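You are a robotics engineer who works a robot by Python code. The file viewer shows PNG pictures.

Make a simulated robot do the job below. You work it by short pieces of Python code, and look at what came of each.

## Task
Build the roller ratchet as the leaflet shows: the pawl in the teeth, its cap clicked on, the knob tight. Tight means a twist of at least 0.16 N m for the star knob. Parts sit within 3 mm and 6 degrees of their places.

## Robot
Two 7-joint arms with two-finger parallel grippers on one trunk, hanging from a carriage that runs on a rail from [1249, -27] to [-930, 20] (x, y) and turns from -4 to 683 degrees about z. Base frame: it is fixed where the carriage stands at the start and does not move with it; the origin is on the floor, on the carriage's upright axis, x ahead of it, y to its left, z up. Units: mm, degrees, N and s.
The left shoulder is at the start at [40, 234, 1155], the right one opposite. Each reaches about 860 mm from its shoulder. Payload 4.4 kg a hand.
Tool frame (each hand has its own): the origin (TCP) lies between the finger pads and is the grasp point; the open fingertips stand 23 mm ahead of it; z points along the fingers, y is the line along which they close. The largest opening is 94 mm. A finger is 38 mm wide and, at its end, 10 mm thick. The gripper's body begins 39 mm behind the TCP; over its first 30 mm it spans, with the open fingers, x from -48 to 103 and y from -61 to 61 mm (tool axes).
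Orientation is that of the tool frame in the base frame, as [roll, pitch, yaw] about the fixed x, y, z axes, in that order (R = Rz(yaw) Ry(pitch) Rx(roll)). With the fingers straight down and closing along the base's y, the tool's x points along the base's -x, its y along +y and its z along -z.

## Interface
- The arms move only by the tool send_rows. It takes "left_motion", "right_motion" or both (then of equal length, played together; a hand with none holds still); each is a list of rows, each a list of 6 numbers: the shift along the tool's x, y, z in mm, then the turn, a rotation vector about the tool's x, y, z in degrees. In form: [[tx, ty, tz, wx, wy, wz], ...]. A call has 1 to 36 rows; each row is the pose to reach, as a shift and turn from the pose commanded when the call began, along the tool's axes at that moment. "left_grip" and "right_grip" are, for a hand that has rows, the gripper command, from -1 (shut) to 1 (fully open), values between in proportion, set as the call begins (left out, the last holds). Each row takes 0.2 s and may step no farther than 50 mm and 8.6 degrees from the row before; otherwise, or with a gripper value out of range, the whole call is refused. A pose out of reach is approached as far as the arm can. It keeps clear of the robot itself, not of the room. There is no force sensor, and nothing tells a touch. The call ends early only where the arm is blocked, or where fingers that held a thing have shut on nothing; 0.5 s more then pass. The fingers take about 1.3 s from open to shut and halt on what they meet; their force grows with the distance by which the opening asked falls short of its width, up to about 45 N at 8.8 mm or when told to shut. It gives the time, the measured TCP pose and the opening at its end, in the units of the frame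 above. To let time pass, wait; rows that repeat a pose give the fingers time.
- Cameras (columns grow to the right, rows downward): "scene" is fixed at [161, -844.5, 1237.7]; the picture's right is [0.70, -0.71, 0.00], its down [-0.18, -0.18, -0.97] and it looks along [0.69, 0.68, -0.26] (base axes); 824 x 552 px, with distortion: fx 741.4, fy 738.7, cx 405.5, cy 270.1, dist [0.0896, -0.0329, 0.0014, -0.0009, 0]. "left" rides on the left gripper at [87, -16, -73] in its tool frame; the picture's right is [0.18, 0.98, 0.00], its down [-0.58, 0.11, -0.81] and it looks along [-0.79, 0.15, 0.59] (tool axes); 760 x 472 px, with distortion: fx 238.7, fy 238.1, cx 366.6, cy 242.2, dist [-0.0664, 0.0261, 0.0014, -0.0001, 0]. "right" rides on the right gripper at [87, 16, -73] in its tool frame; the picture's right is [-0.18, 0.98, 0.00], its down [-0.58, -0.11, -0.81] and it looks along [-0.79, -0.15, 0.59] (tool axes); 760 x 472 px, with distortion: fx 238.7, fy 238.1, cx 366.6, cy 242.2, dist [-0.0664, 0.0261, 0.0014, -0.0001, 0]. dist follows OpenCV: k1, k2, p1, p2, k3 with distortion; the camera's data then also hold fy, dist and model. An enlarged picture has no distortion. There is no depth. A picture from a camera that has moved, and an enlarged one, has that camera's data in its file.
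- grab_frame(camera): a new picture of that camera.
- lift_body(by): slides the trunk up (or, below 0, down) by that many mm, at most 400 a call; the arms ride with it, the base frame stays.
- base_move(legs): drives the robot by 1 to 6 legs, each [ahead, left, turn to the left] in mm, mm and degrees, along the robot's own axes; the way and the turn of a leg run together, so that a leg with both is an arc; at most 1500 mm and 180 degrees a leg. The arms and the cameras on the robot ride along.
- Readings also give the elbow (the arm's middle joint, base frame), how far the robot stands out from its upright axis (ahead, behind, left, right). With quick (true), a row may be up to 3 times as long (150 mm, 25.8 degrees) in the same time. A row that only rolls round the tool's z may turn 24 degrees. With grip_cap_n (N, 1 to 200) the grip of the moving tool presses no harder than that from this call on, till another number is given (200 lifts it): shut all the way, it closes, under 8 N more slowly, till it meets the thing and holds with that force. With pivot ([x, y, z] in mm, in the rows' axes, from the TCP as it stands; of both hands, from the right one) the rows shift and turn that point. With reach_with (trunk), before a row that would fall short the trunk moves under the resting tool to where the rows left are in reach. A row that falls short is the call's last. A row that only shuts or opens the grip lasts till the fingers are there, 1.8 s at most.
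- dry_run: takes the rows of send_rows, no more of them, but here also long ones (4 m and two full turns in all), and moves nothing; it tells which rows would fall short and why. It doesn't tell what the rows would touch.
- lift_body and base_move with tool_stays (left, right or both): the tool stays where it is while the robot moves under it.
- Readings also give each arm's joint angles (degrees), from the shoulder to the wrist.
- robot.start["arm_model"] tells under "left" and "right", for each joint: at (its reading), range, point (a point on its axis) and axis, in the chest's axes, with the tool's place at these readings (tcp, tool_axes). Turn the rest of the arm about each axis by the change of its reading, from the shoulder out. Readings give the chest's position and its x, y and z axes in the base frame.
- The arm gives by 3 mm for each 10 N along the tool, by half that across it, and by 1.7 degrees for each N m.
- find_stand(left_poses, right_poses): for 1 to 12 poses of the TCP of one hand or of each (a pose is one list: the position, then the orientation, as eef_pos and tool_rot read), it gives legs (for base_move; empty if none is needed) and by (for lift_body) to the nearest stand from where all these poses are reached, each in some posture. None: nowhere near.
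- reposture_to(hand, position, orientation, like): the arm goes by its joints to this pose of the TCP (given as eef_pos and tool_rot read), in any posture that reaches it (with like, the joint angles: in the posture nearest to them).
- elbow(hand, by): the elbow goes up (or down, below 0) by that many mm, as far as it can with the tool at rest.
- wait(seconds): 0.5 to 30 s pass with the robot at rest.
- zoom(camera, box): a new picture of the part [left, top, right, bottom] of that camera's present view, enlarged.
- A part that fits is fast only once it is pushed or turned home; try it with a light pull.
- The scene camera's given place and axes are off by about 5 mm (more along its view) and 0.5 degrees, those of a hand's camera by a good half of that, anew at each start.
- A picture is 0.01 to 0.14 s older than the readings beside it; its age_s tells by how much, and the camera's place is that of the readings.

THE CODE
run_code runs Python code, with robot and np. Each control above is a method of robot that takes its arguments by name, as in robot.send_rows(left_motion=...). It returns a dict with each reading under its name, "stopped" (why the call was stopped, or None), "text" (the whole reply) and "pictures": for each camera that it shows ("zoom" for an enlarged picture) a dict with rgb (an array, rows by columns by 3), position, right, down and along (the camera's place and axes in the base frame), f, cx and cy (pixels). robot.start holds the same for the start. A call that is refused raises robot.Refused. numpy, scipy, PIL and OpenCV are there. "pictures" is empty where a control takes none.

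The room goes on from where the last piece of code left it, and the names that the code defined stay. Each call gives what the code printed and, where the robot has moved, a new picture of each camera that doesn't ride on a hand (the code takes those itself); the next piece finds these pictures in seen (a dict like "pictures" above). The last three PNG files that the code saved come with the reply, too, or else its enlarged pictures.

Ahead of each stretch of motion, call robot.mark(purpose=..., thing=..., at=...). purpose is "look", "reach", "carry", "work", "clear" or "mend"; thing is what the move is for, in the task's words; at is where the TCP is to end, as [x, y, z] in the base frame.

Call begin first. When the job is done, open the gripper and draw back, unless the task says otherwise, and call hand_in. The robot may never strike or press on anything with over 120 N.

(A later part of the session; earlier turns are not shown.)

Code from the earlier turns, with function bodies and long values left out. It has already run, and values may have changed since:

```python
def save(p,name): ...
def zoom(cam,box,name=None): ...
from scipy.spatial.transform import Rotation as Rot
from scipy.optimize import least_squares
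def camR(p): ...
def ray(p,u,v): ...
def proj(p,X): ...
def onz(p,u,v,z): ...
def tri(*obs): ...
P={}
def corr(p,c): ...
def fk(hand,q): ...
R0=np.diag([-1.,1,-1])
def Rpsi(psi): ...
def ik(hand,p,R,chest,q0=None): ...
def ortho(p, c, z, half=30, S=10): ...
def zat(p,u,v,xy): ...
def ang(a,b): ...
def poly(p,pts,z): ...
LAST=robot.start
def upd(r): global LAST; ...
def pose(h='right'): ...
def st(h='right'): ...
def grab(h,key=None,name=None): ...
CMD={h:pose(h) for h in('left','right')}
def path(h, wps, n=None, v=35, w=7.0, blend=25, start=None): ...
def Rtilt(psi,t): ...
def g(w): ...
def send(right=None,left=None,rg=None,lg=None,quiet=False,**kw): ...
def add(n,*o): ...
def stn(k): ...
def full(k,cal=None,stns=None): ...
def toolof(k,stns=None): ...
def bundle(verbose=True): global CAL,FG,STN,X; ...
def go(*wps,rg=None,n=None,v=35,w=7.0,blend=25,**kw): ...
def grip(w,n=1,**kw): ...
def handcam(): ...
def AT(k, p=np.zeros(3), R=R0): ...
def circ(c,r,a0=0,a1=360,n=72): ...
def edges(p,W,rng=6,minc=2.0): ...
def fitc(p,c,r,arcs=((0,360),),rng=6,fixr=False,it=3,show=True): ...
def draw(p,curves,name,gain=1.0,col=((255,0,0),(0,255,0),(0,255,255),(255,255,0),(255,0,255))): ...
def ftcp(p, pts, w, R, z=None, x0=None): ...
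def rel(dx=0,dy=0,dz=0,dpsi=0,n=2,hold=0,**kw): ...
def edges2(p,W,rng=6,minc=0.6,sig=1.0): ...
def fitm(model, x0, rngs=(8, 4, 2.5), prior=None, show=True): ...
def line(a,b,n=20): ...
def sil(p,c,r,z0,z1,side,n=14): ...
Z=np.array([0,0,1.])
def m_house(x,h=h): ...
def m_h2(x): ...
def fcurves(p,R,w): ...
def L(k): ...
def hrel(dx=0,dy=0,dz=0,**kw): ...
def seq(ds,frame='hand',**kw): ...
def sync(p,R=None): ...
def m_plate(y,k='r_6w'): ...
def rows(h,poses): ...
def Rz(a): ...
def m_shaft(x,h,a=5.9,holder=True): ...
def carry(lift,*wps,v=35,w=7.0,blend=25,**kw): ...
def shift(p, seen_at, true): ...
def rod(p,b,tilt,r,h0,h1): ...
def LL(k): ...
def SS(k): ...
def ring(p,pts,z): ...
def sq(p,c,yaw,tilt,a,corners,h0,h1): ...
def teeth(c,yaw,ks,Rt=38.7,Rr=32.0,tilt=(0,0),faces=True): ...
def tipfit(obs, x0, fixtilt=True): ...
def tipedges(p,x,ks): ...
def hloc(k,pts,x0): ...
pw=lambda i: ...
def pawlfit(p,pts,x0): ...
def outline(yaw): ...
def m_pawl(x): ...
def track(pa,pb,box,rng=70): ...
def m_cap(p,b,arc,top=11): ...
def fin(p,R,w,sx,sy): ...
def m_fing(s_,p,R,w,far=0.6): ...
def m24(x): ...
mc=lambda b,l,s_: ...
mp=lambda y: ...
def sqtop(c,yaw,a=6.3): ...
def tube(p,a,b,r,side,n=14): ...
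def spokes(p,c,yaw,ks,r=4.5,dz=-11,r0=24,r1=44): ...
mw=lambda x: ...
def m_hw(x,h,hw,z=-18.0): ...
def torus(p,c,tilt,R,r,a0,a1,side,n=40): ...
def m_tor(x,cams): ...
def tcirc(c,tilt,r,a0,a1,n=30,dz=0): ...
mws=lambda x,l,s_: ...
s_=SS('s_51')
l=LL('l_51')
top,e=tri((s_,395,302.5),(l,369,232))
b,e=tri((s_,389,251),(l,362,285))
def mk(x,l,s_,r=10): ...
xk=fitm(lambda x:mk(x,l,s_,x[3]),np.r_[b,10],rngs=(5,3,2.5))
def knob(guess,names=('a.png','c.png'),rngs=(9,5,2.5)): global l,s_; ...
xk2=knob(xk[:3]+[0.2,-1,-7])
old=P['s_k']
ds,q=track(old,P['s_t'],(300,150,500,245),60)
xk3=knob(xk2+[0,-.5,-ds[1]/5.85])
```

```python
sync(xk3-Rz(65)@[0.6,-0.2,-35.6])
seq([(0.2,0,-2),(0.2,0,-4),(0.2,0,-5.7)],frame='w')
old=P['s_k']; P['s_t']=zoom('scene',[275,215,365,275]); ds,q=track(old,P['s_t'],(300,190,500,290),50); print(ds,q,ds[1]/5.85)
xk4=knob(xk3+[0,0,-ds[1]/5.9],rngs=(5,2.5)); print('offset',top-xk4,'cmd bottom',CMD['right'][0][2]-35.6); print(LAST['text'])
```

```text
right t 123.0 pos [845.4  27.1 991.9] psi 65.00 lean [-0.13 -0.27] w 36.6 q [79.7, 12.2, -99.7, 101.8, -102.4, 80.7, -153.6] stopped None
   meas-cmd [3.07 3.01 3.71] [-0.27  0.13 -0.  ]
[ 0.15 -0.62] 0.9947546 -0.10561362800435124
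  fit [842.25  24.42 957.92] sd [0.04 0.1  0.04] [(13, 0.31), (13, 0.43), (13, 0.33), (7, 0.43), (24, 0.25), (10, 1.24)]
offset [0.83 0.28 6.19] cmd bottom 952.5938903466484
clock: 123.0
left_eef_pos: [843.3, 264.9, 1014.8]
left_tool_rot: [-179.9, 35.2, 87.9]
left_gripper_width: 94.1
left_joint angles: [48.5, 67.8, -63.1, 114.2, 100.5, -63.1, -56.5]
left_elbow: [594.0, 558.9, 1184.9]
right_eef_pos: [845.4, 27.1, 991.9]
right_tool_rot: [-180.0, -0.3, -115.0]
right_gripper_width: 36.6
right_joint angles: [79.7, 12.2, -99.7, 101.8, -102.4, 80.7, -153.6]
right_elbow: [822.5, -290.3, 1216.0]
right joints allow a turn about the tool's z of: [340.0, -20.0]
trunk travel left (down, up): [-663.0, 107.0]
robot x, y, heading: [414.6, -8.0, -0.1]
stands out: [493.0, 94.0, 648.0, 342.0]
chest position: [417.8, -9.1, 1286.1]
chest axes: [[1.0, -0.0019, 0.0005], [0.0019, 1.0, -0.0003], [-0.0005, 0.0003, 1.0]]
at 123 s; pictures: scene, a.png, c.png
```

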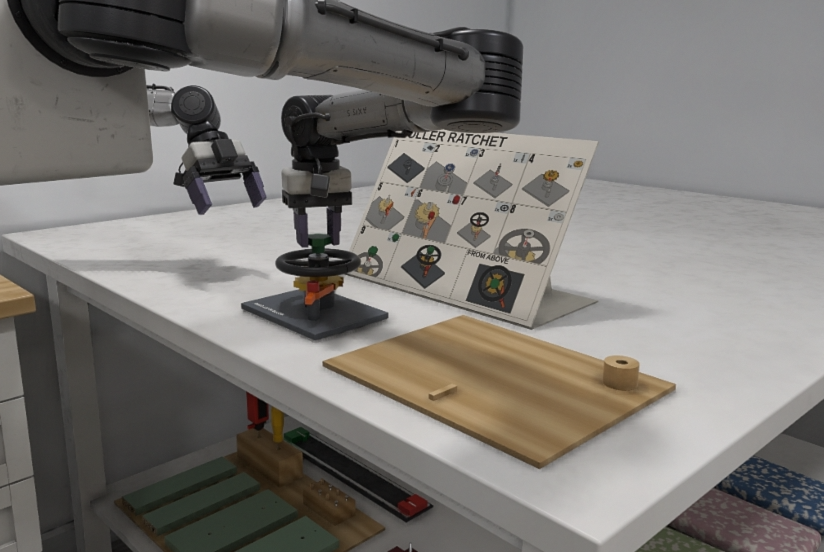

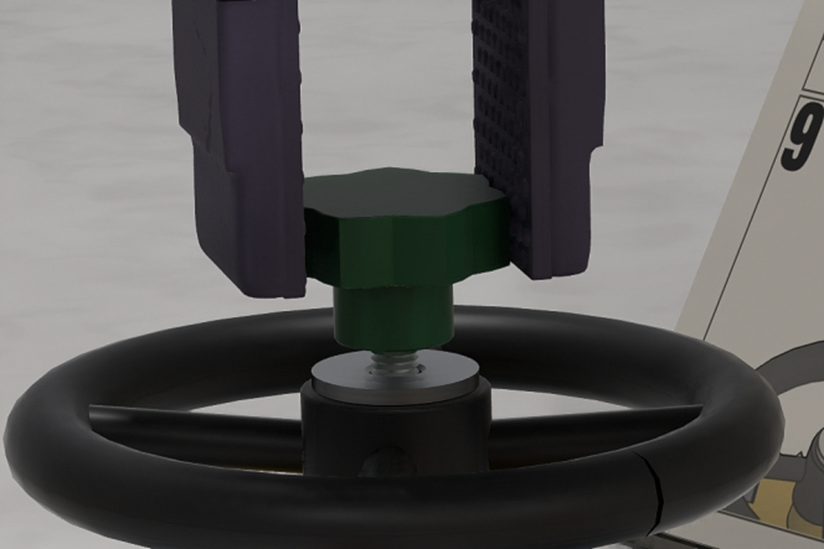

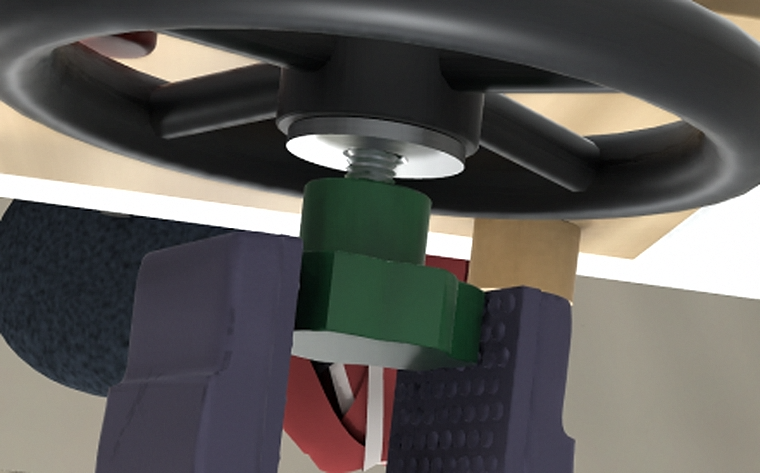

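```python
PIV=np.array([0.6,-0.2,0])
def turn(angles,dzs,**kw):
    p,R=CMD['right']; c=p+R@R0@PIV
    ps=[(c-Rz(-a)@R@R0@PIV+dz*Z,Rz(-a)@R) for a,dz in zip(angles,dzs)]
    return send(right=ps,**kw)
def ease(total,step):
    n=max(2,int(np.ceil(abs(total)/step))+1); sp=np.minimum(1,np.minimum(np.arange(1,n+1)/2.,np.arange(n,0,-1)/2.)); return np.cumsum(sp)/sp.sum()*total
robot.mark(purpose='work',thing='star knob',at=[843,25,989])
P['s_w0']=zoom('scene',[265,240,375,315])
a=ease(180,15); dz=3.5*np.minimum(1,a/22)-a/360*2.0
try: turn(a,dz,grip_cap_n=20)
except robot.Refused as e:
    print('refused',e); a=ease(180,8.3); dz=3.5*np.minimum(1,a/15)-a/360*2.0; turn(a,dz,grip_cap_n=20)
P['s_k']=zoom('scene',[275,215,365,275],'a.png'); P['l_k']=zoom('left',[315,180,395,230],'c.png'); P['s_w1']=zoom('scene',[265,240,375,315],'b.png')
```

```text
refused row 2 steps farther than a row can; nothing moved
right t 127.9 pos [846.5  28.5 991.9] psi -114.70 lean [-0.13 -0.05] w 36.9 q [66.2, 12.5, -84.2, 101.4, -112.5, 94.9, 21.3] stopped None
   meas-cmd [3.3  3.49 1.21] [-0.05  0.13  0.3 ]
at 128 s; pictures: scene, a.png, c.png, b.png
```

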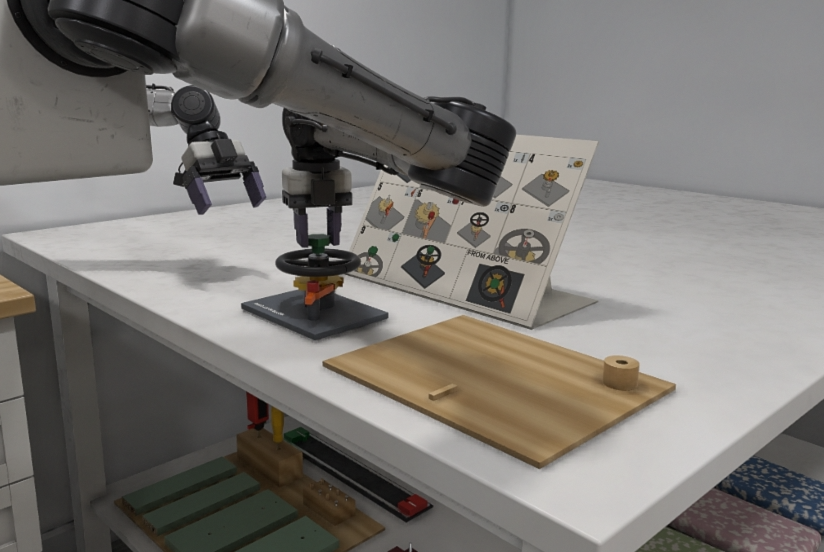

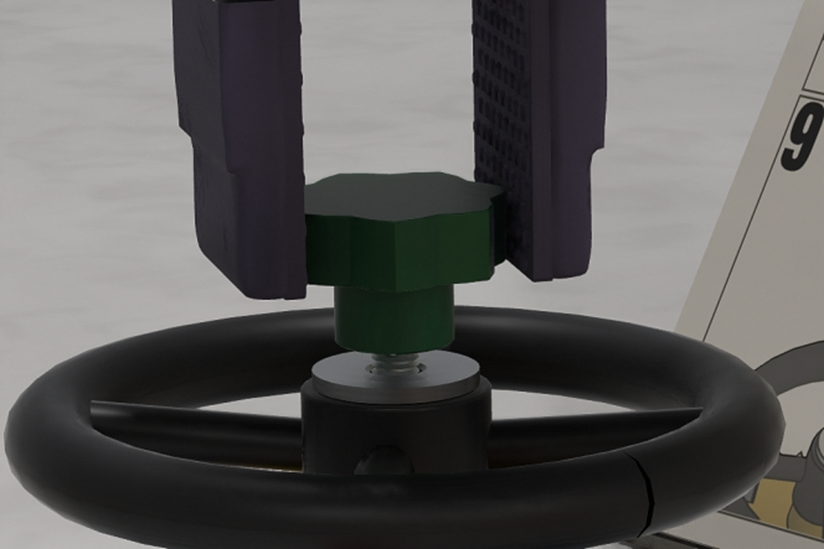

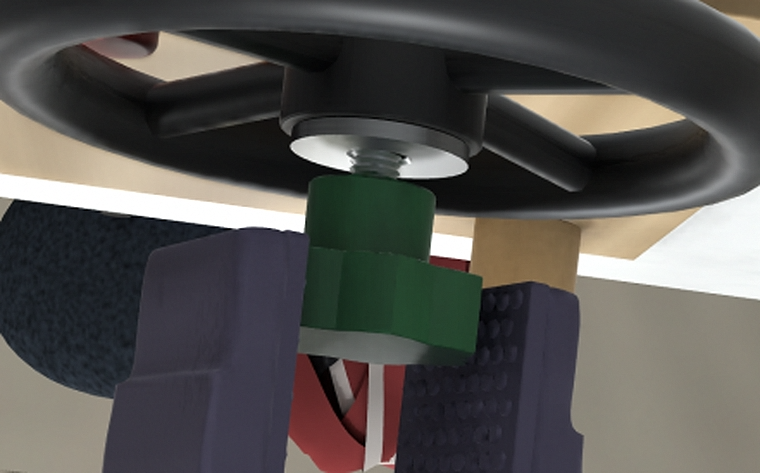

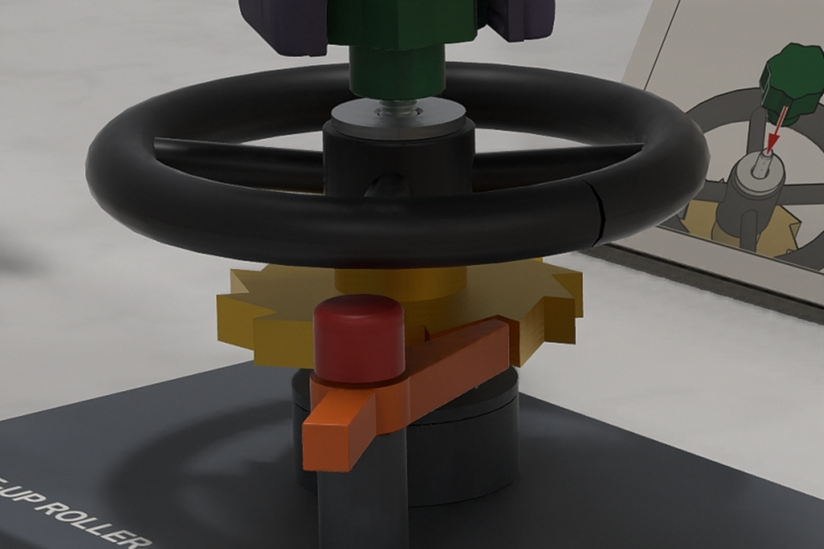

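```python
def gap(sk,lk,g0):
    s_=SS(sk); l=LL(lk)
    f=lambda x:mk(np.r_[x[:2],x[2]+x[3]],l,s_)+[(l,circ(np.r_[x[4:6],x[2]],13.95,20,160,30)),(l,circ(np.r_[x[4:6],x[2]],13.95,180,215,10)),(l,circ(np.r_[x[4:6],x[2]],13.95,325,360,10)),(s_,circ(np.r_[x[4:6],x[2]],13.95,115,350,50))]
    return fitm(f,[843,24.7,952.5,g0,843,25],rngs=(6,4,2.5))
gap('s_51','l_51',20.3); g1=gap('s_k','l_k',5.0)
print(track(P['s_t'],P['s_k'],(325,325,465,352),10),track(P['s_t'],P['s_k'],(305,372,490,412),10))
print(LAST['right_elbow'],LAST.get("right joints allow a turn about the tool's z of"))
```

```text
fit [842.92  25.84 952.55  20.29 843.55  25.43] sd [0.05 0.09 0.02 0.04 0.05 0.07] [(14, 0.37), (14, 0.51), (14, 0.56), (14, 0.44), (24, 0.45), (24, 0.49), (30, 0.26), (10, 0.27), (10, 0.23), (50, 0.02)]
  fit [842.91  25.05 952.47   5.12 843.76  25.98] sd [0.04 0.12 0.03 0.07 0.1  0.11] [(13, 0.24), (14, 0.5), (11, 0.62), (5, 1.11), (17, 1.0), (21, 0.55), (30, 0.46), (5, 2.11), (7, 1.14), (49, 0.33)]
(array([5.22, 0.66]), np.float32(0.69858843)) (array([ 0.6 , -0.97]), np.float32(0.9909947))
[800.8, -294.4, 1140.2] [160.0, -200.0]
at 128 s; pictures: none, as the robot has not moved
```

```python
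def roll(angles,pivot=True,rg=None,**kw):
    p,R=CMD['right']; pv=R0@PIV if pivot else np.zeros(3)
    if pivot: kw['pivot']=[float(v) for v in pv]
    if rg is not None: kw['right_grip']=g(rg)
    r=upd(robot.send_rows(right_motion=[[0,0,0,0,0,float(a)] for a in angles],**kw))
    R2=R@Rz(angles[-1]); CMD['right']=(p+R@pv-R2@pv,R2)
    st(); print('   meas-cmd',pose()[0]-CMD['right'][0],np.degrees(Rot.from_matrix(pose()[1]@R2.T).as_rotvec()),'elbow',LAST['right_elbow'],LAST.get("right joints allow a turn about the tool's z of"))
    if r['stopped']: print(r['text'])
    return r
try: roll(ease(140,20))
except robot.Refused as e:
    print('refused',e); roll(ease(140,20),pivot=False)
P['s_k']=zoom('scene',[275,215,365,275],'a.png'); P['l_k']=zoom('left',[315,180,395,230],'c.png'); P['r_k']=zoom('right',[255,110,455,245]); draw(AT('r_k'),[],'b.png',1.5)
g2=gap('s_k','l_k',4.6)
```

```text
right t 129.9 pos [846.8  26.2 992.3] psi 105.10 lean [-0.02 -0.32] w 36.9 q [58.3, 11.3, -75.2, 101.5, -119.5, 102.8, 157.6] stopped None
   meas-cmd [4.07 2.29 1.61] [-0.32  0.02  0.1 ] elbow [777.5, -285.6, 1096.3] [20.0, -340.0]
  fit [843.08  24.74 952.59   4.55 843.64  25.03] sd [0.04 0.09 0.02 0.05 0.05 0.07] [(14, 0.27), (14, 0.49), (14, 0.5), (5, 0.4), (20, 0.57), (18, 0.16), (30, 0.25), (10, 0.41), (10, 0.26), (49, 0.21)]
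at 130 s; pictures: scene, a.png, c.png, b.png
```

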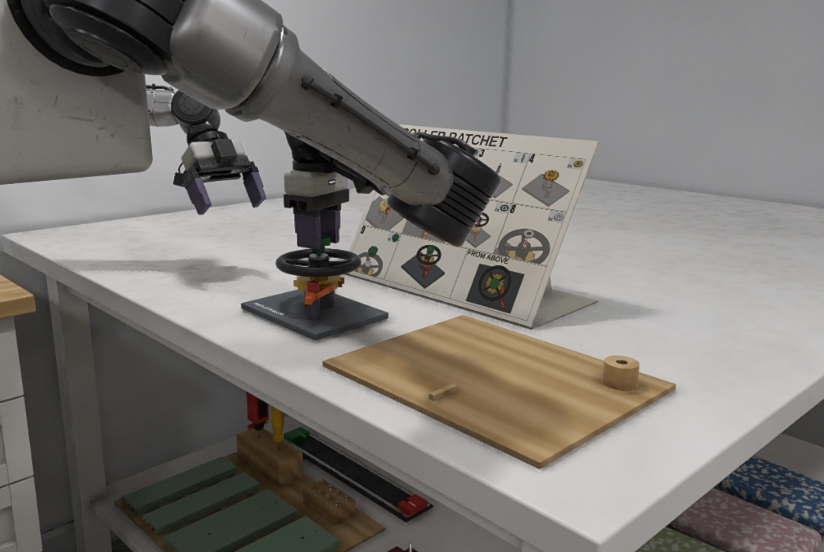

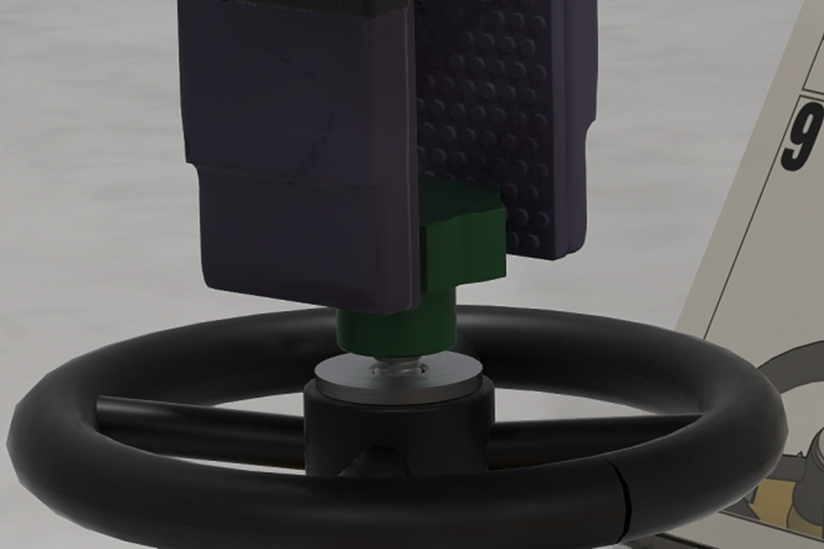

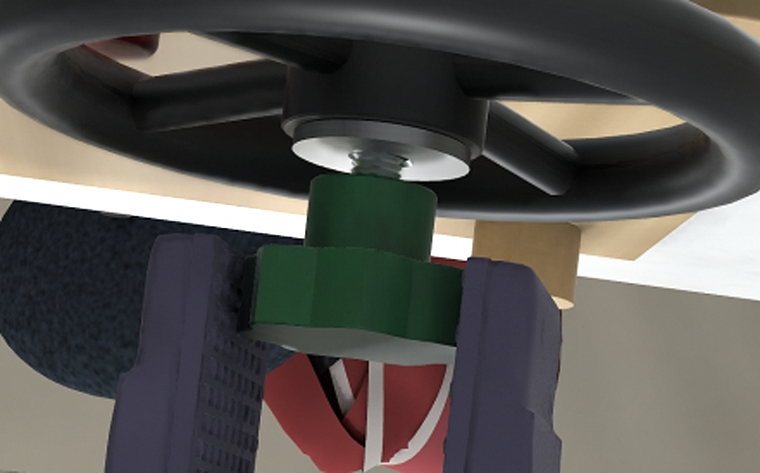

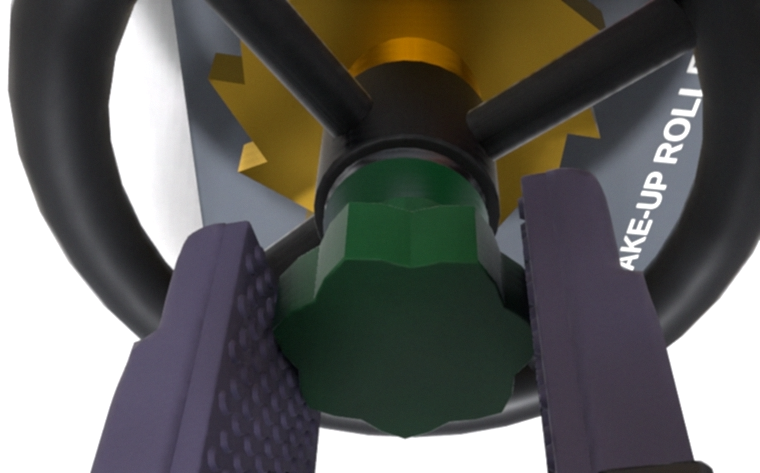

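```python
P['s_w2']=zoom('scene',[265,240,375,315],'a.png')
print('ratchet',track(P['s_w1'],P['s_w2'],(530,265,590,355),12),'pawl',track(P['s_w1'],P['s_w2'],(295,385,385,478),12),'plate',track(P['s_w1'],P['s_w2'],(60,330,300,420),12))
P['r_full']=grab('right',name='b.png')
```

```text
ratchet (array([3.86, 3.34]), np.float32(0.8647711)) pawl (array([-1.64,  0.16]), np.float32(0.98782635)) plate (array([ 2.63, -0.89]), np.float32(0.9853888))
at 130 s; pictures: a.png, b.png
```

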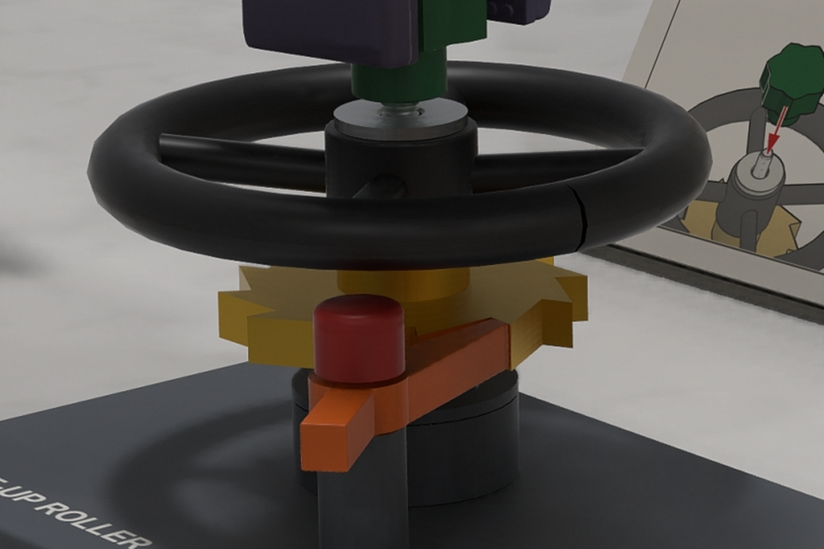

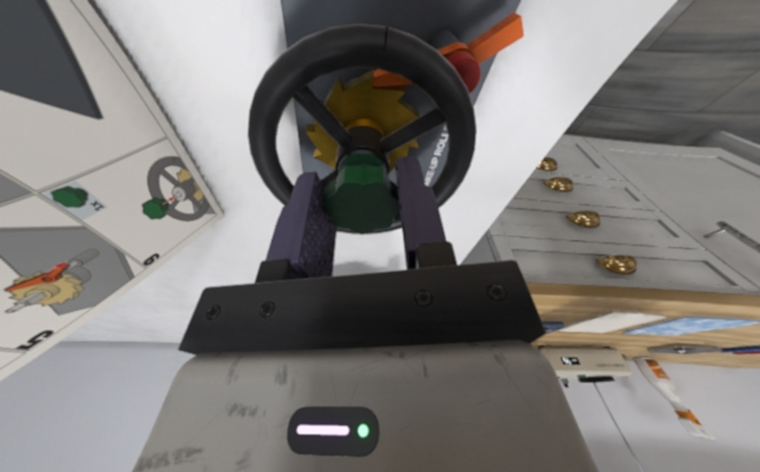

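```python
S7=360/7*6
PIV=np.array([0.6,-0.2,0])
grip(48)
assert LAST['right_gripper_width']>45
roll(ease(-S7,23.5))
P['s_k']=zoom('scene',[275,215,365,275],'a.png'); P['l_k']=zoom('left',[315,180,395,230],'c.png'); P['r_k']=zoom('right',[255,110,455,245]); draw(AT('r_k'),[],'b.png',1.5)
g2=gap('s_k','l_k',4.6)
```

```text
right t 130.7 pos [845.6  26.5 990.3] psi 105.00 lean [-0.02 -0.32] w 48.2 q [58.1, 11.3, -75.3, 101.4, -119.7, 102.6, 157.6] stopped None
   meas-cmd [ 2.87  2.59 -0.39] [-0.32  0.02 -0.  ]
right t 134.2 pos [844.5  26.6 989. ] psi 53.60 lean [-0.06 -0.08] w 48.2 q [83.1, 11.5, -104.2, 101.6, -100.0, 76.4, -141.5] stopped None
   meas-cmd [ 2.25  2.42 -1.69] [-0.08  0.06  0.03] elbow [823.3, -288.2, 1234.3] [330.0, -30.0]
  fit [843.14  24.64 952.58   4.55 843.7   25.  ] sd [0.04 0.09 0.02 0.05 0.04 0.07] [(7, 0.43), (14, 0.3), (11, 0.27), (8, 0.61), (19, 0.42), (18, 0.3), (30, 0.27), (10, 0.26), (10, 0.2), (49, 0.2)]
at 134 s; pictures: scene, a.png, c.png, b.png
```

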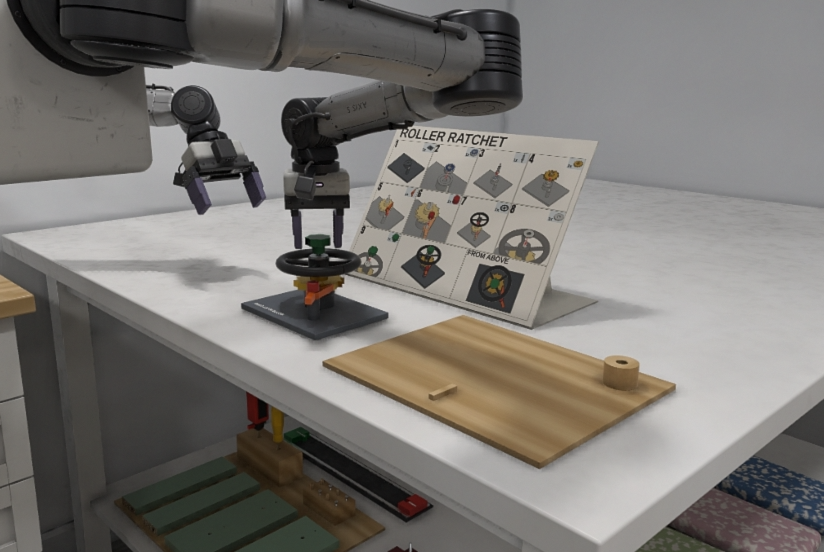

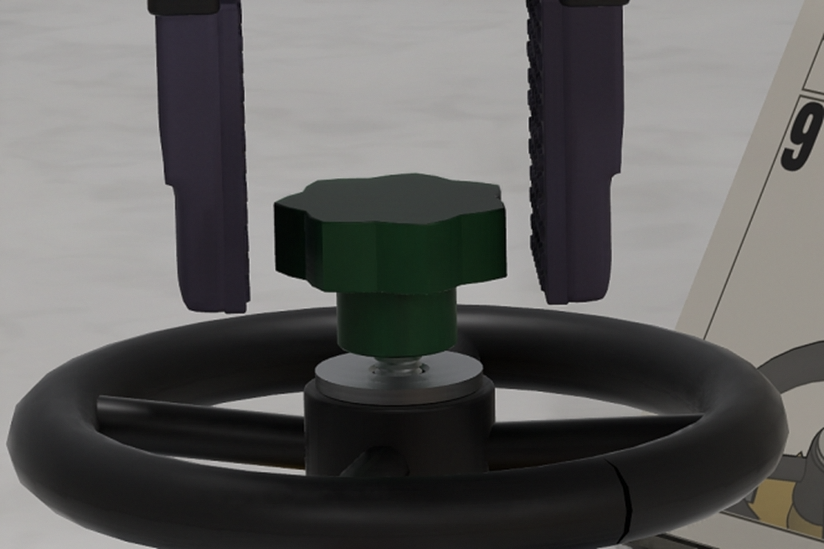

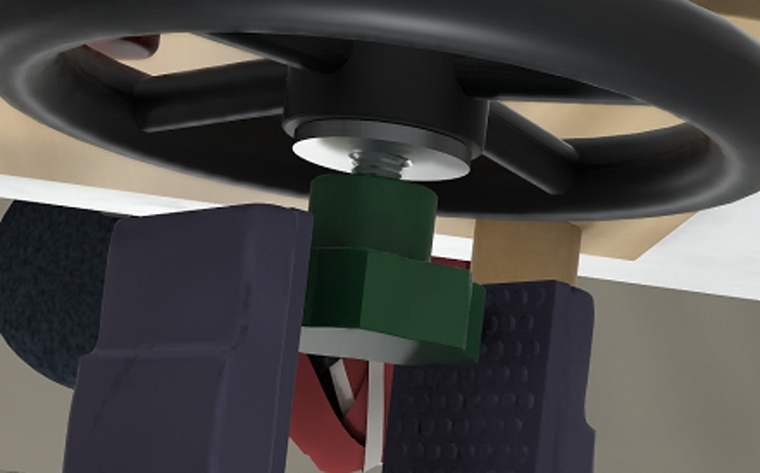

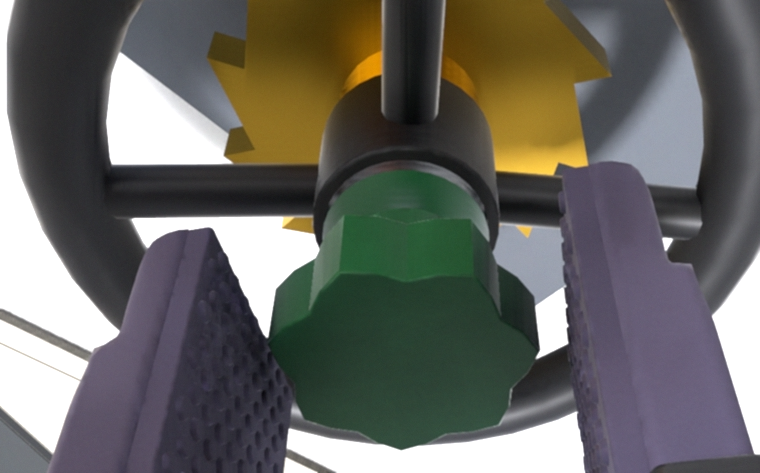

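```python
h=AT('r_k')
for z in(-8,-9): c=ring(h,[(539,348),(500,422),(401,450),(299,415),(268,342),(338,274),(474,276)],z)
def check(g0):
    P['s_k']=zoom('scene',[275,215,365,275]); P['l_k']=zoom('left',[315,180,395,230],'c.png'); P['r_k']=zoom('right',[255,110,455,245]); draw(AT('r_k'),[],'b.png',1.5)
    P['s_w']=zoom('scene',[265,240,375,315],'a.png')
    print('  ratchet',track(P['s_w2'],P['s_w'],(530,265,590,355),12),'pawl',track(P['s_w2'],P['s_w'],(295,385,385,478),12),'plate',track(P['s_w1'],P['s_w'],(60,330,300,420),12))
    return gap('s_k','l_k',g0)
seq([(0,-0.3,0)],rg=0,grip_cap_n=20)
roll(ease(S7,23.5))
g3=check(3.5)
```

```text
-8 [ 0.19 -0.62 19.74] [91.8, 40.0, -12.9, -68.0, -116.7, -166.1, 141.0]
-9 [ 1.24 -0.85 19.99] [91.8, 40.0, -12.9, -68.0, -116.7, -166.1, 141.0]
right t 135.5 pos [844.6  26.4 989.1] psi 53.60 lean [-0.14 -0.02] w 36.8 q [83.1, 11.5, -104.2, 101.7, -100.0, 76.4, -141.5] stopped None
   meas-cmd [ 2.11  2.4  -1.59] [-0.02  0.14  0.03]
right t 139.2 pos [845.5  27.2 987.8] psi 104.90 lean [-0.17 -0.15] w 36.8 q [58.8, 11.5, -76.0, 101.4, -119.0, 102.0, 158.0] stopped None
   meas-cmd [ 2.53  3.46 -2.89] [-0.15  0.17 -0.1 ] elbow [776.4, -289.9, 1098.6] [20.0, -340.0]
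  ratchet (array([-1.39,  0.1 ]), np.float32(0.99333614)) pawl (array([3.41, 0.01]), np.float32(0.95189154)) plate (array([ 0.06, -0.19]), np.float32(0.98527294))
  fit [843.11  25.3  952.62   3.52 843.16  25.14] sd [0.04 0.11 0.02 0.06 0.07 0.07] [(13, 0.53), (14, 0.21), (7, 0.82), (5, 0.07), (18, 0.63), (23, 0.55), (29, 0.24), (10, 0.25), (10, 1.24), (48, 0.26)]
at 139 s; pictures: scene, c.png, b.png, a.png
```

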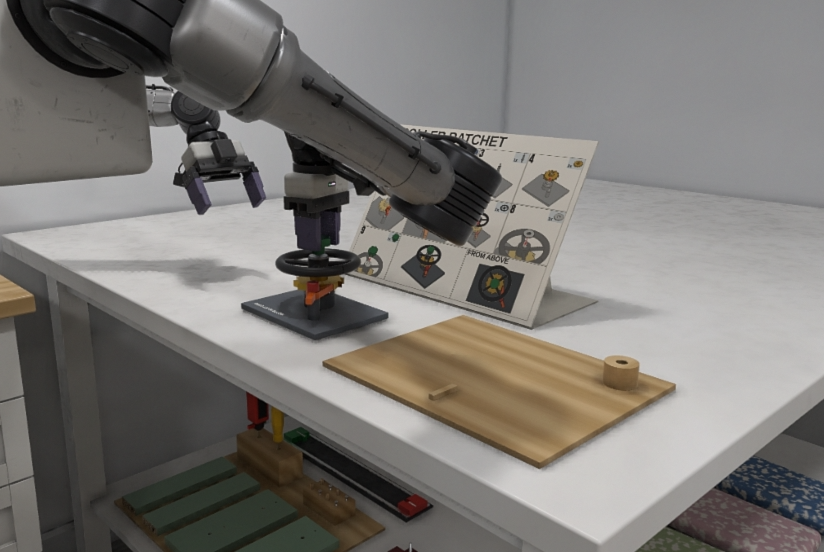

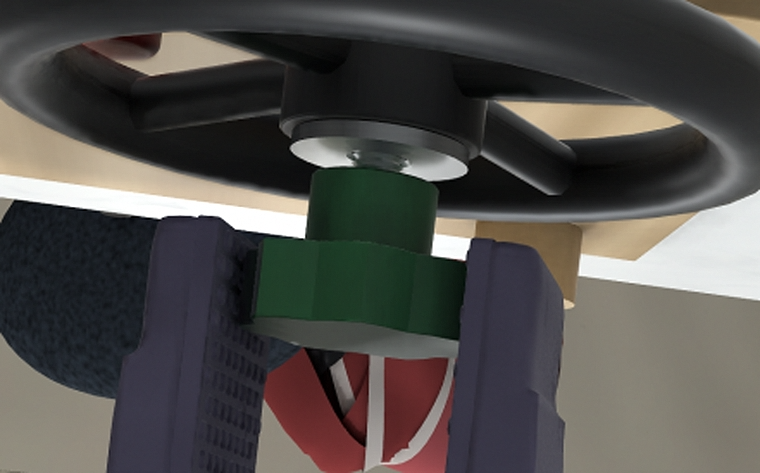

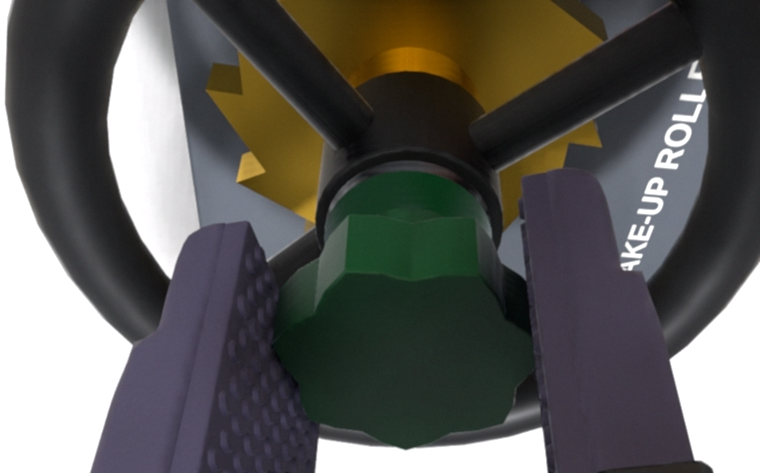

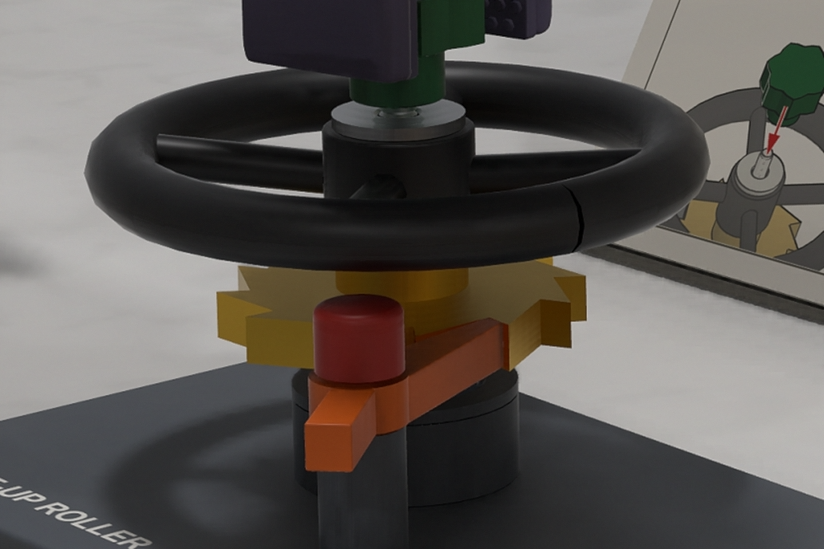

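```python
def stroke(back=S7,fwd=S7,dz=-1.1,cap=20):
    grip(48); assert LAST['right_gripper_width']>45 and not LAST['stopped']
    roll(ease(-back,23.5)); assert not LAST['stopped']
    seq([(0,0,dz)],rg=0,grip_cap_n=cap); assert 35<LAST['right_gripper_width']<39
    if fwd: roll(ease(fwd,23.5))
stroke(dz=-1.0); g4=check(2.45)
if 2.1<g4[3]<2.8 and not LAST['stopped']:
    stroke(); g5=check(1.4)
```

```text
right t 140.1 pos [847.3  26.5 989. ] psi 105.00 lean [-0.07 -0.12] w 47.5 q [58.9, 11.4, -75.9, 101.3, -118.9, 102.1, 158.0] stopped None
   meas-cmd [ 4.33  2.76 -1.69] [-0.12  0.07 -0.  ]
right t 143.6 pos [845.6  27.2 990. ] psi 53.50 lean [ 0.02 -0.14] w 47.5 q [83.4, 11.5, -104.2, 101.7, -99.7, 76.4, -141.4] stopped None
   meas-cmd [ 3.11  3.2  -0.69] [-0.14 -0.02 -0.07] elbow [825.0, -288.9, 1232.9] [330.0, -30.0]
right t 144.8 pos [845.5  27.4 989.5] psi 53.60 lean [ 0.02 -0.14] w 37.0 q [83.3, 11.5, -104.2, 101.7, -99.8, 76.4, -141.5] stopped None
   meas-cmd [ 3.01  3.4  -0.19] [-0.14 -0.02  0.03]
right t 148.2 pos [847.2  26.7 989. ] psi 105.00 lean [ 0.12 -0.07] w 37.0 q [59.2, 11.6, -76.6, 101.4, -118.9, 101.5, 158.1] stopped None
   meas-cmd [ 4.23  2.96 -0.69] [-0.07 -0.12  0.  ] elbow [780.4, -286.8, 1103.1] [20.0, -340.0]
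  ratchet (array([0.77, 0.46]), np.float32(0.9863218)) pawl (array([2.25, 0.14]), np.float32(0.9653378)) plate (array([ 3.12, -0.93]), np.float32(0.98341084))
  fit [843.48  24.97 952.57   2.49 843.73  24.97] sd [0.04 0.09 0.02 0.05 0.05 0.08] [(13, 0.49), (13, 0.26), (14, 1.27), (8, 0.36), (22, 0.52), (24, 0.28), (30, 0.25), (10, 0.62), (10, 0.26), (50, 0.25)]
right t 148.9 pos [845.3  26.5 989.7] psi 105.00 lean [-0. -0.] w 47.7 q [59.2, 11.6, -76.5, 101.4, -118.8, 101.5, 158.1] stopped None
   meas-cmd [2.33 2.76 0.01] [-0.  0. -0.]
right t 152.5 pos [844.9  26.3 990. ] psi 53.90 lean [-0.  0.] w 47.7 q [83.5, 11.3, -104.7, 101.5, -99.6, 75.9, -141.7] stopped None
   meas-cmd [2.41 2.3  0.31] [0.   0.   0.33] elbow [827.4, -285.5, 1238.7] [330.0, -30.0]
right t 153.5 pos [845.6  27.  988.3] psi 53.40 lean [-0.06 -0.08] w 37.3 q [83.4, 11.3, -104.7, 101.5, -99.8, 75.8, -141.3] stopped None
   meas-cmd [ 3.11  3.   -0.29] [-0.08  0.06 -0.17]
right t 156.9 pos [845.6  26.5 986.9] psi 105.00 lean [-0.33 -0.3 ] w 36.9 q [59.1, 11.5, -76.6, 101.0, -118.7, 101.3, 157.9] stopped None
   meas-cmd [ 2.63  2.76 -1.69] [-0.3   0.33 -0.  ] elbow [779.5, -289.4, 1102.4] [20.0, -340.0]
  ratchet (array([0.95, 0.71]), np.float32(0.9897543)) pawl (array([2.15, 0.2 ]), np.float32(0.96923053)) plate (array([ 3.19, -0.94]), np.float32(0.9826775))
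  fit [843.67  24.97 952.61   1.42 843.79  24.91] sd [0.04 0.08 0.02 0.05 0.06 0.08] [(14, 0.5), (14, 0.25), (14, 1.48), (10, 0.02), (19, 0.6), (24, 0.49), (29, 0.25), (10, 0.49), (10, 0.51), (50, 0.24)]
at 157 s; pictures: scene, c.png, b.png, a.png
```

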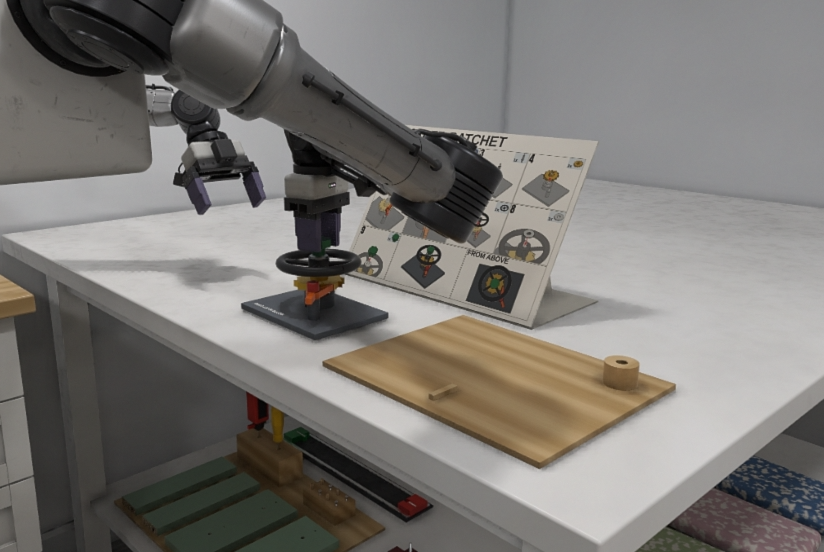

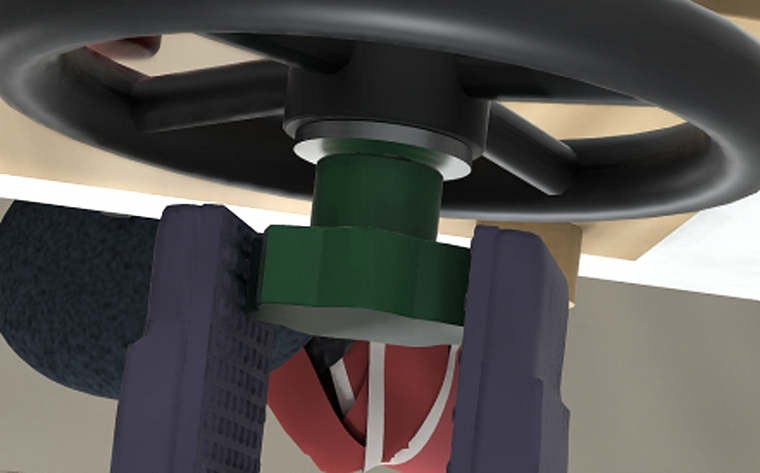

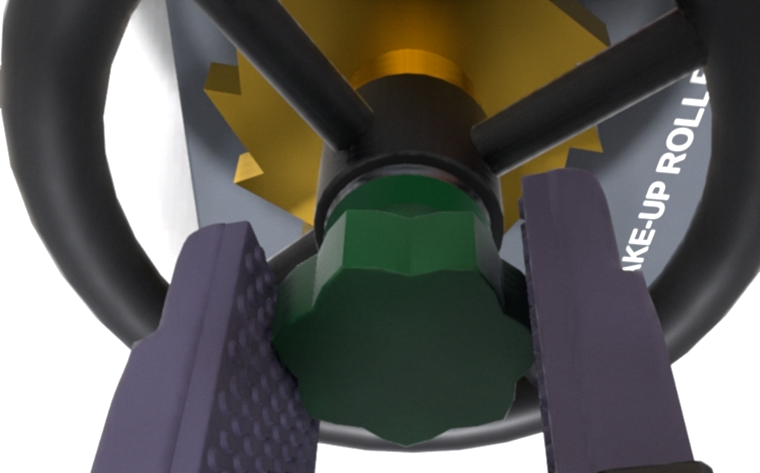

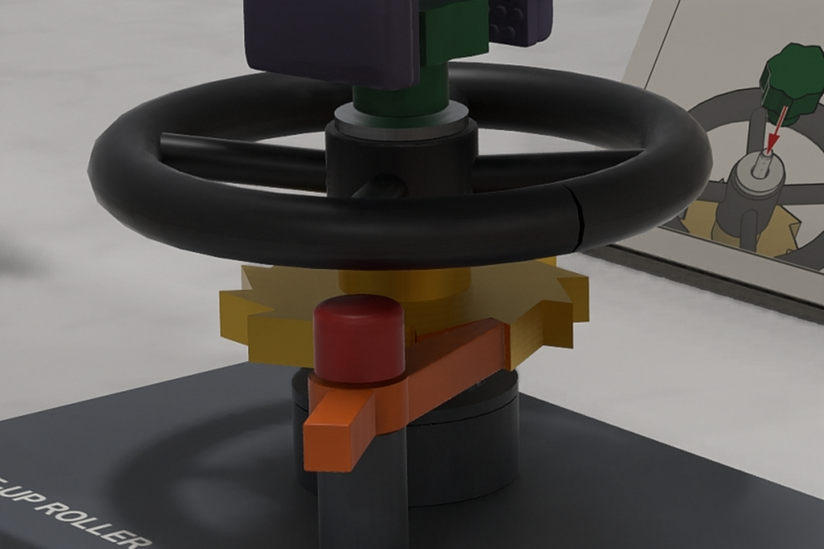

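```python
stroke(cap=12); g6=check(0.35)
```

```text
right t 157.7 pos [845.9  27.  987.4] psi 105.00 lean [-0. -0.] w 47.6 q [59.1, 11.6, -76.7, 101.2, -118.9, 101.2, 158.0] stopped None
   meas-cmd [ 2.93  3.26 -1.19] [-0.  0. -0.]
right t 161.3 pos [845.9  26.7 987.2] psi 53.40 lean [0.12 0.16] w 47.6 q [83.4, 11.5, -104.7, 101.7, -99.9, 75.5, -141.3] stopped None
   meas-cmd [ 3.41  2.7  -1.39] [ 0.16 -0.12 -0.17] elbow [824.3, -289.1, 1235.2] [330.0, -30.0]
right t 162.5 pos [845.1  26.9 986.3] psi 53.60 lean [0.04 0.22] w 37.2 q [83.3, 11.5, -104.8, 101.6, -100.0, 75.4, -141.5] stopped None
   meas-cmd [ 2.61  2.9  -1.19] [ 0.22 -0.04  0.03]
right t 166.0 pos [847.1  28.1 987. ] psi 105.30 lean [-0. -0.] w 36.9 q [59.0, 11.5, -76.6, 101.1, -118.9, 101.2, 157.7] stopped None
   meas-cmd [ 4.13  4.36 -0.49] [-0.   0.   0.3] elbow [780.3, -287.9, 1100.1] [20.0, -340.0]
Traceback (most recent call last):
  File "code101", line 2, in <module>
    stroke(cap=12); g6=check(0.35)
                       ~~~~~^^^^^^
  File "code99", line 7, in check
    print('  ratchet',track(P['s_w2'],P['s_w'],(530,265,590,355),12),'pawl',track(P['s_w2'],P['s_w'],(295,385,385,478),12),'plate',track(P['s_w1'],P['s_w'],(60,330,300,420),12))
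                                                                                                                                   ~~~~~^^^^^^^^^^^^^^^^^^^^^^^^^^^^^^^^^^^^^^^^
  File "code51", line 11, in track
    return np.array([X0+j-x0+sub(*r[i,j-1:j+2]),Y0+i-y0+sub(*r[i-1:i+2,j])]),r.max()
                             ~~~^^^^^^^^^^^^^^^
TypeError: track.<locals>.<lambda>() missing 1 required positional argument: 'c'
at 166 s; pictures: scene, c.png, b.png, a.png
```

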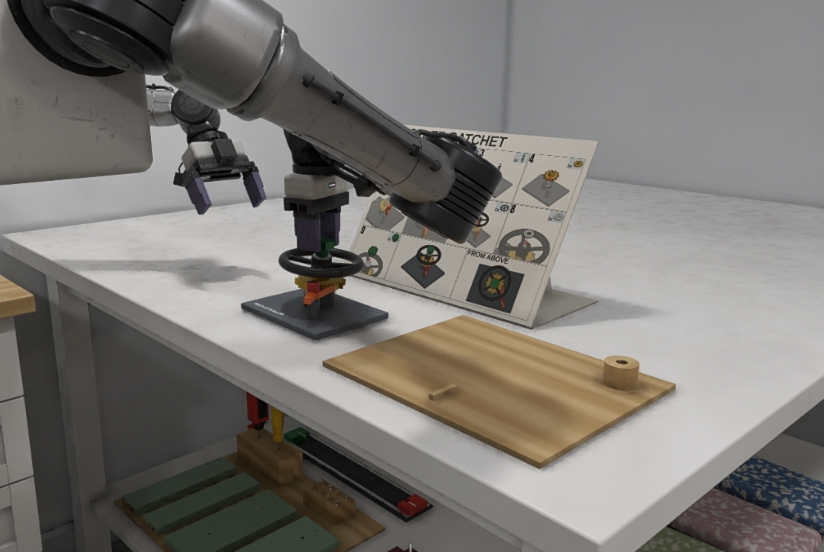

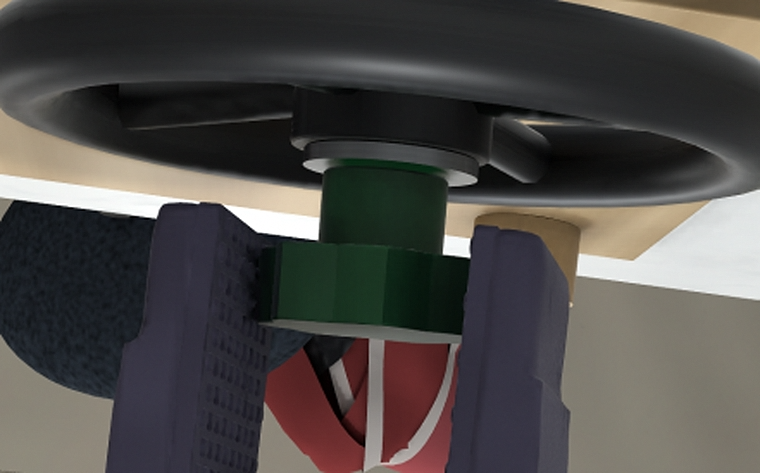

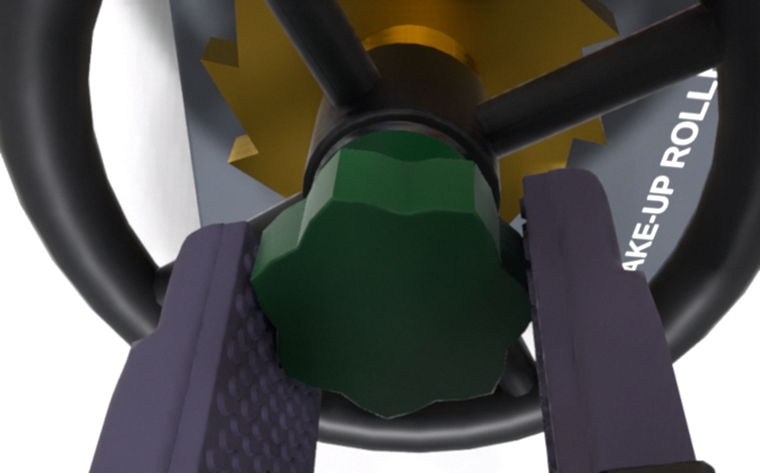

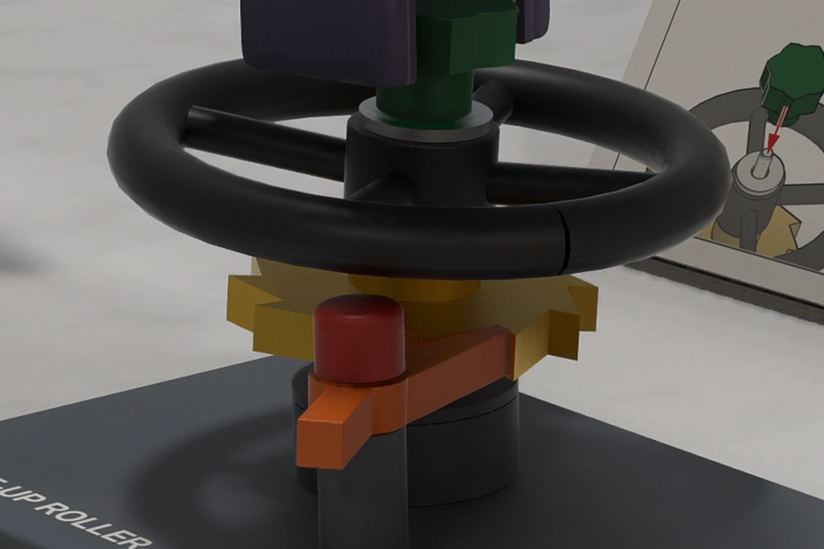

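```python
P['l_60']=zoom('left',[315,135,405,191]); draw(LL('l_60'),[],'c.png',1.6)
P['s_60']=zoom('scene',[285,265,355,312]); draw(SS('s_60'),[],'a.png',1.7)
P['r_60']=zoom('right',[280,10,530,170]); draw(AT('r_60'),[],'b.png',1.5)
P['l_60w']=zoom('left',[290,150,420,231]); P['s_60w']=zoom('scene',[260,225,380,305])
s_=SS('s_60w'); l=LL('l_60w')
b,e=tri((SS('s_w'),426,112),(LL('l_k'),390,172)); print('washer',b,e)
xt=fitm(lambda x:m_tor(np.r_[x,57.67,7.26],(s_,l)),[845,19,943,5,1.5],rngs=(14,8,4,2.5))
```

```text
washer [845.58  19.   953.19] [0.01, 0.01]
  fit [844.93  20.51 942.92   3.92   1.89] sd [0.05 0.08 0.03 0.05 0.03] [(46, 0.93), (38, 0.33), (37, 0.46), (50, 0.21), (37, 0.46), (49, 0.21)]
at 166 s; pictures: c.png, a.png, b.png
```

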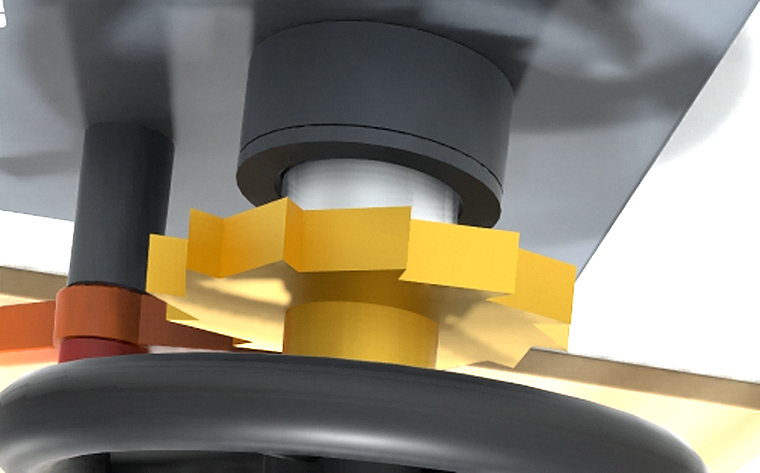

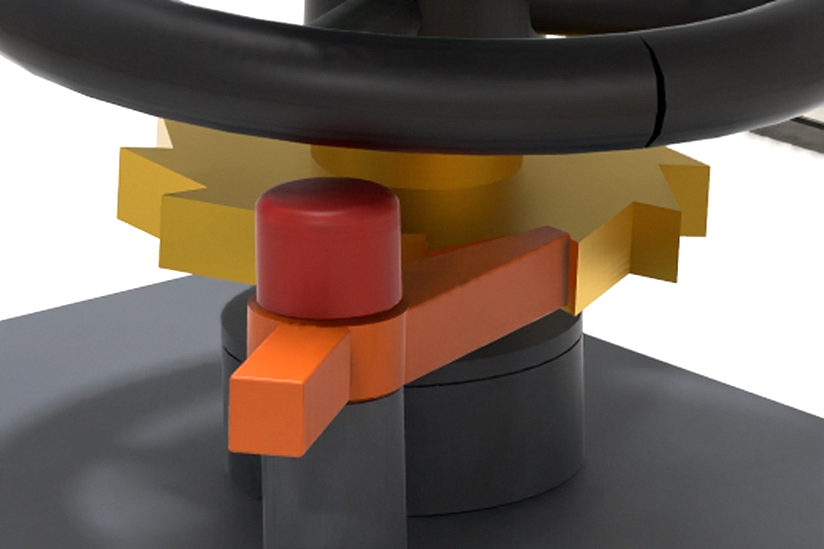

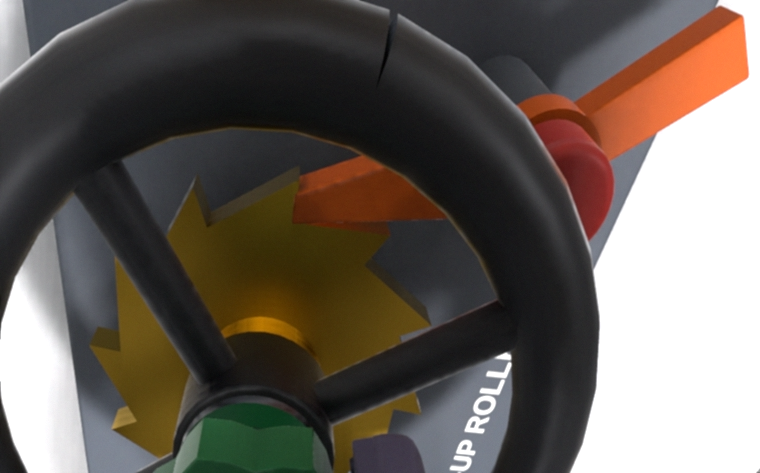

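```python
h=AT('r_k'); lob=[(497,390),(390,418),(282,371),(250,280),(332,198),(475,214)]
Mh=Rz(-105.2)@Rot.from_euler('xy',xt[3:5],degrees=True).as_matrix()@Rz(105.2)
def lobefit(h,lob,x0,Mh=np.eye(3)):
    f=lambda x:np.concatenate([proj(h,x[:3]+Mh@Rz(x[3]-i*360/7)@[20,0,0])[0]-uv for i,uv in enumerate(lob)])
    s=least_squares(f,x0); print('knob in hand',s.x,'lobes',(s.x[3]+360/7*np.arange(-3,2)).round(1),'res',abs(s.fun).max()); return s.x
lobefit(h,lob,[-6,0,-8,35],Mh)
P['l_61']=zoom('left',[340,190,378,214]); draw(LL('l_61'),[],'c.png',1.6)
P['s_61']=zoom('scene',[303,238,345,266]); draw(SS('s_61'),[],'a.png',1.7)
P['r_61']=zoom('right',[320,125,400,175]); draw(AT('r_61'),[],'b.png',1.7)
```

```text
knob in hand [-8.75  0.03 -9.07 35.98] lobes [-118.3  -66.9  -15.4   36.    87.4] res 3.9385910944286024
at 166 s; pictures: c.png, a.png, b.png
```

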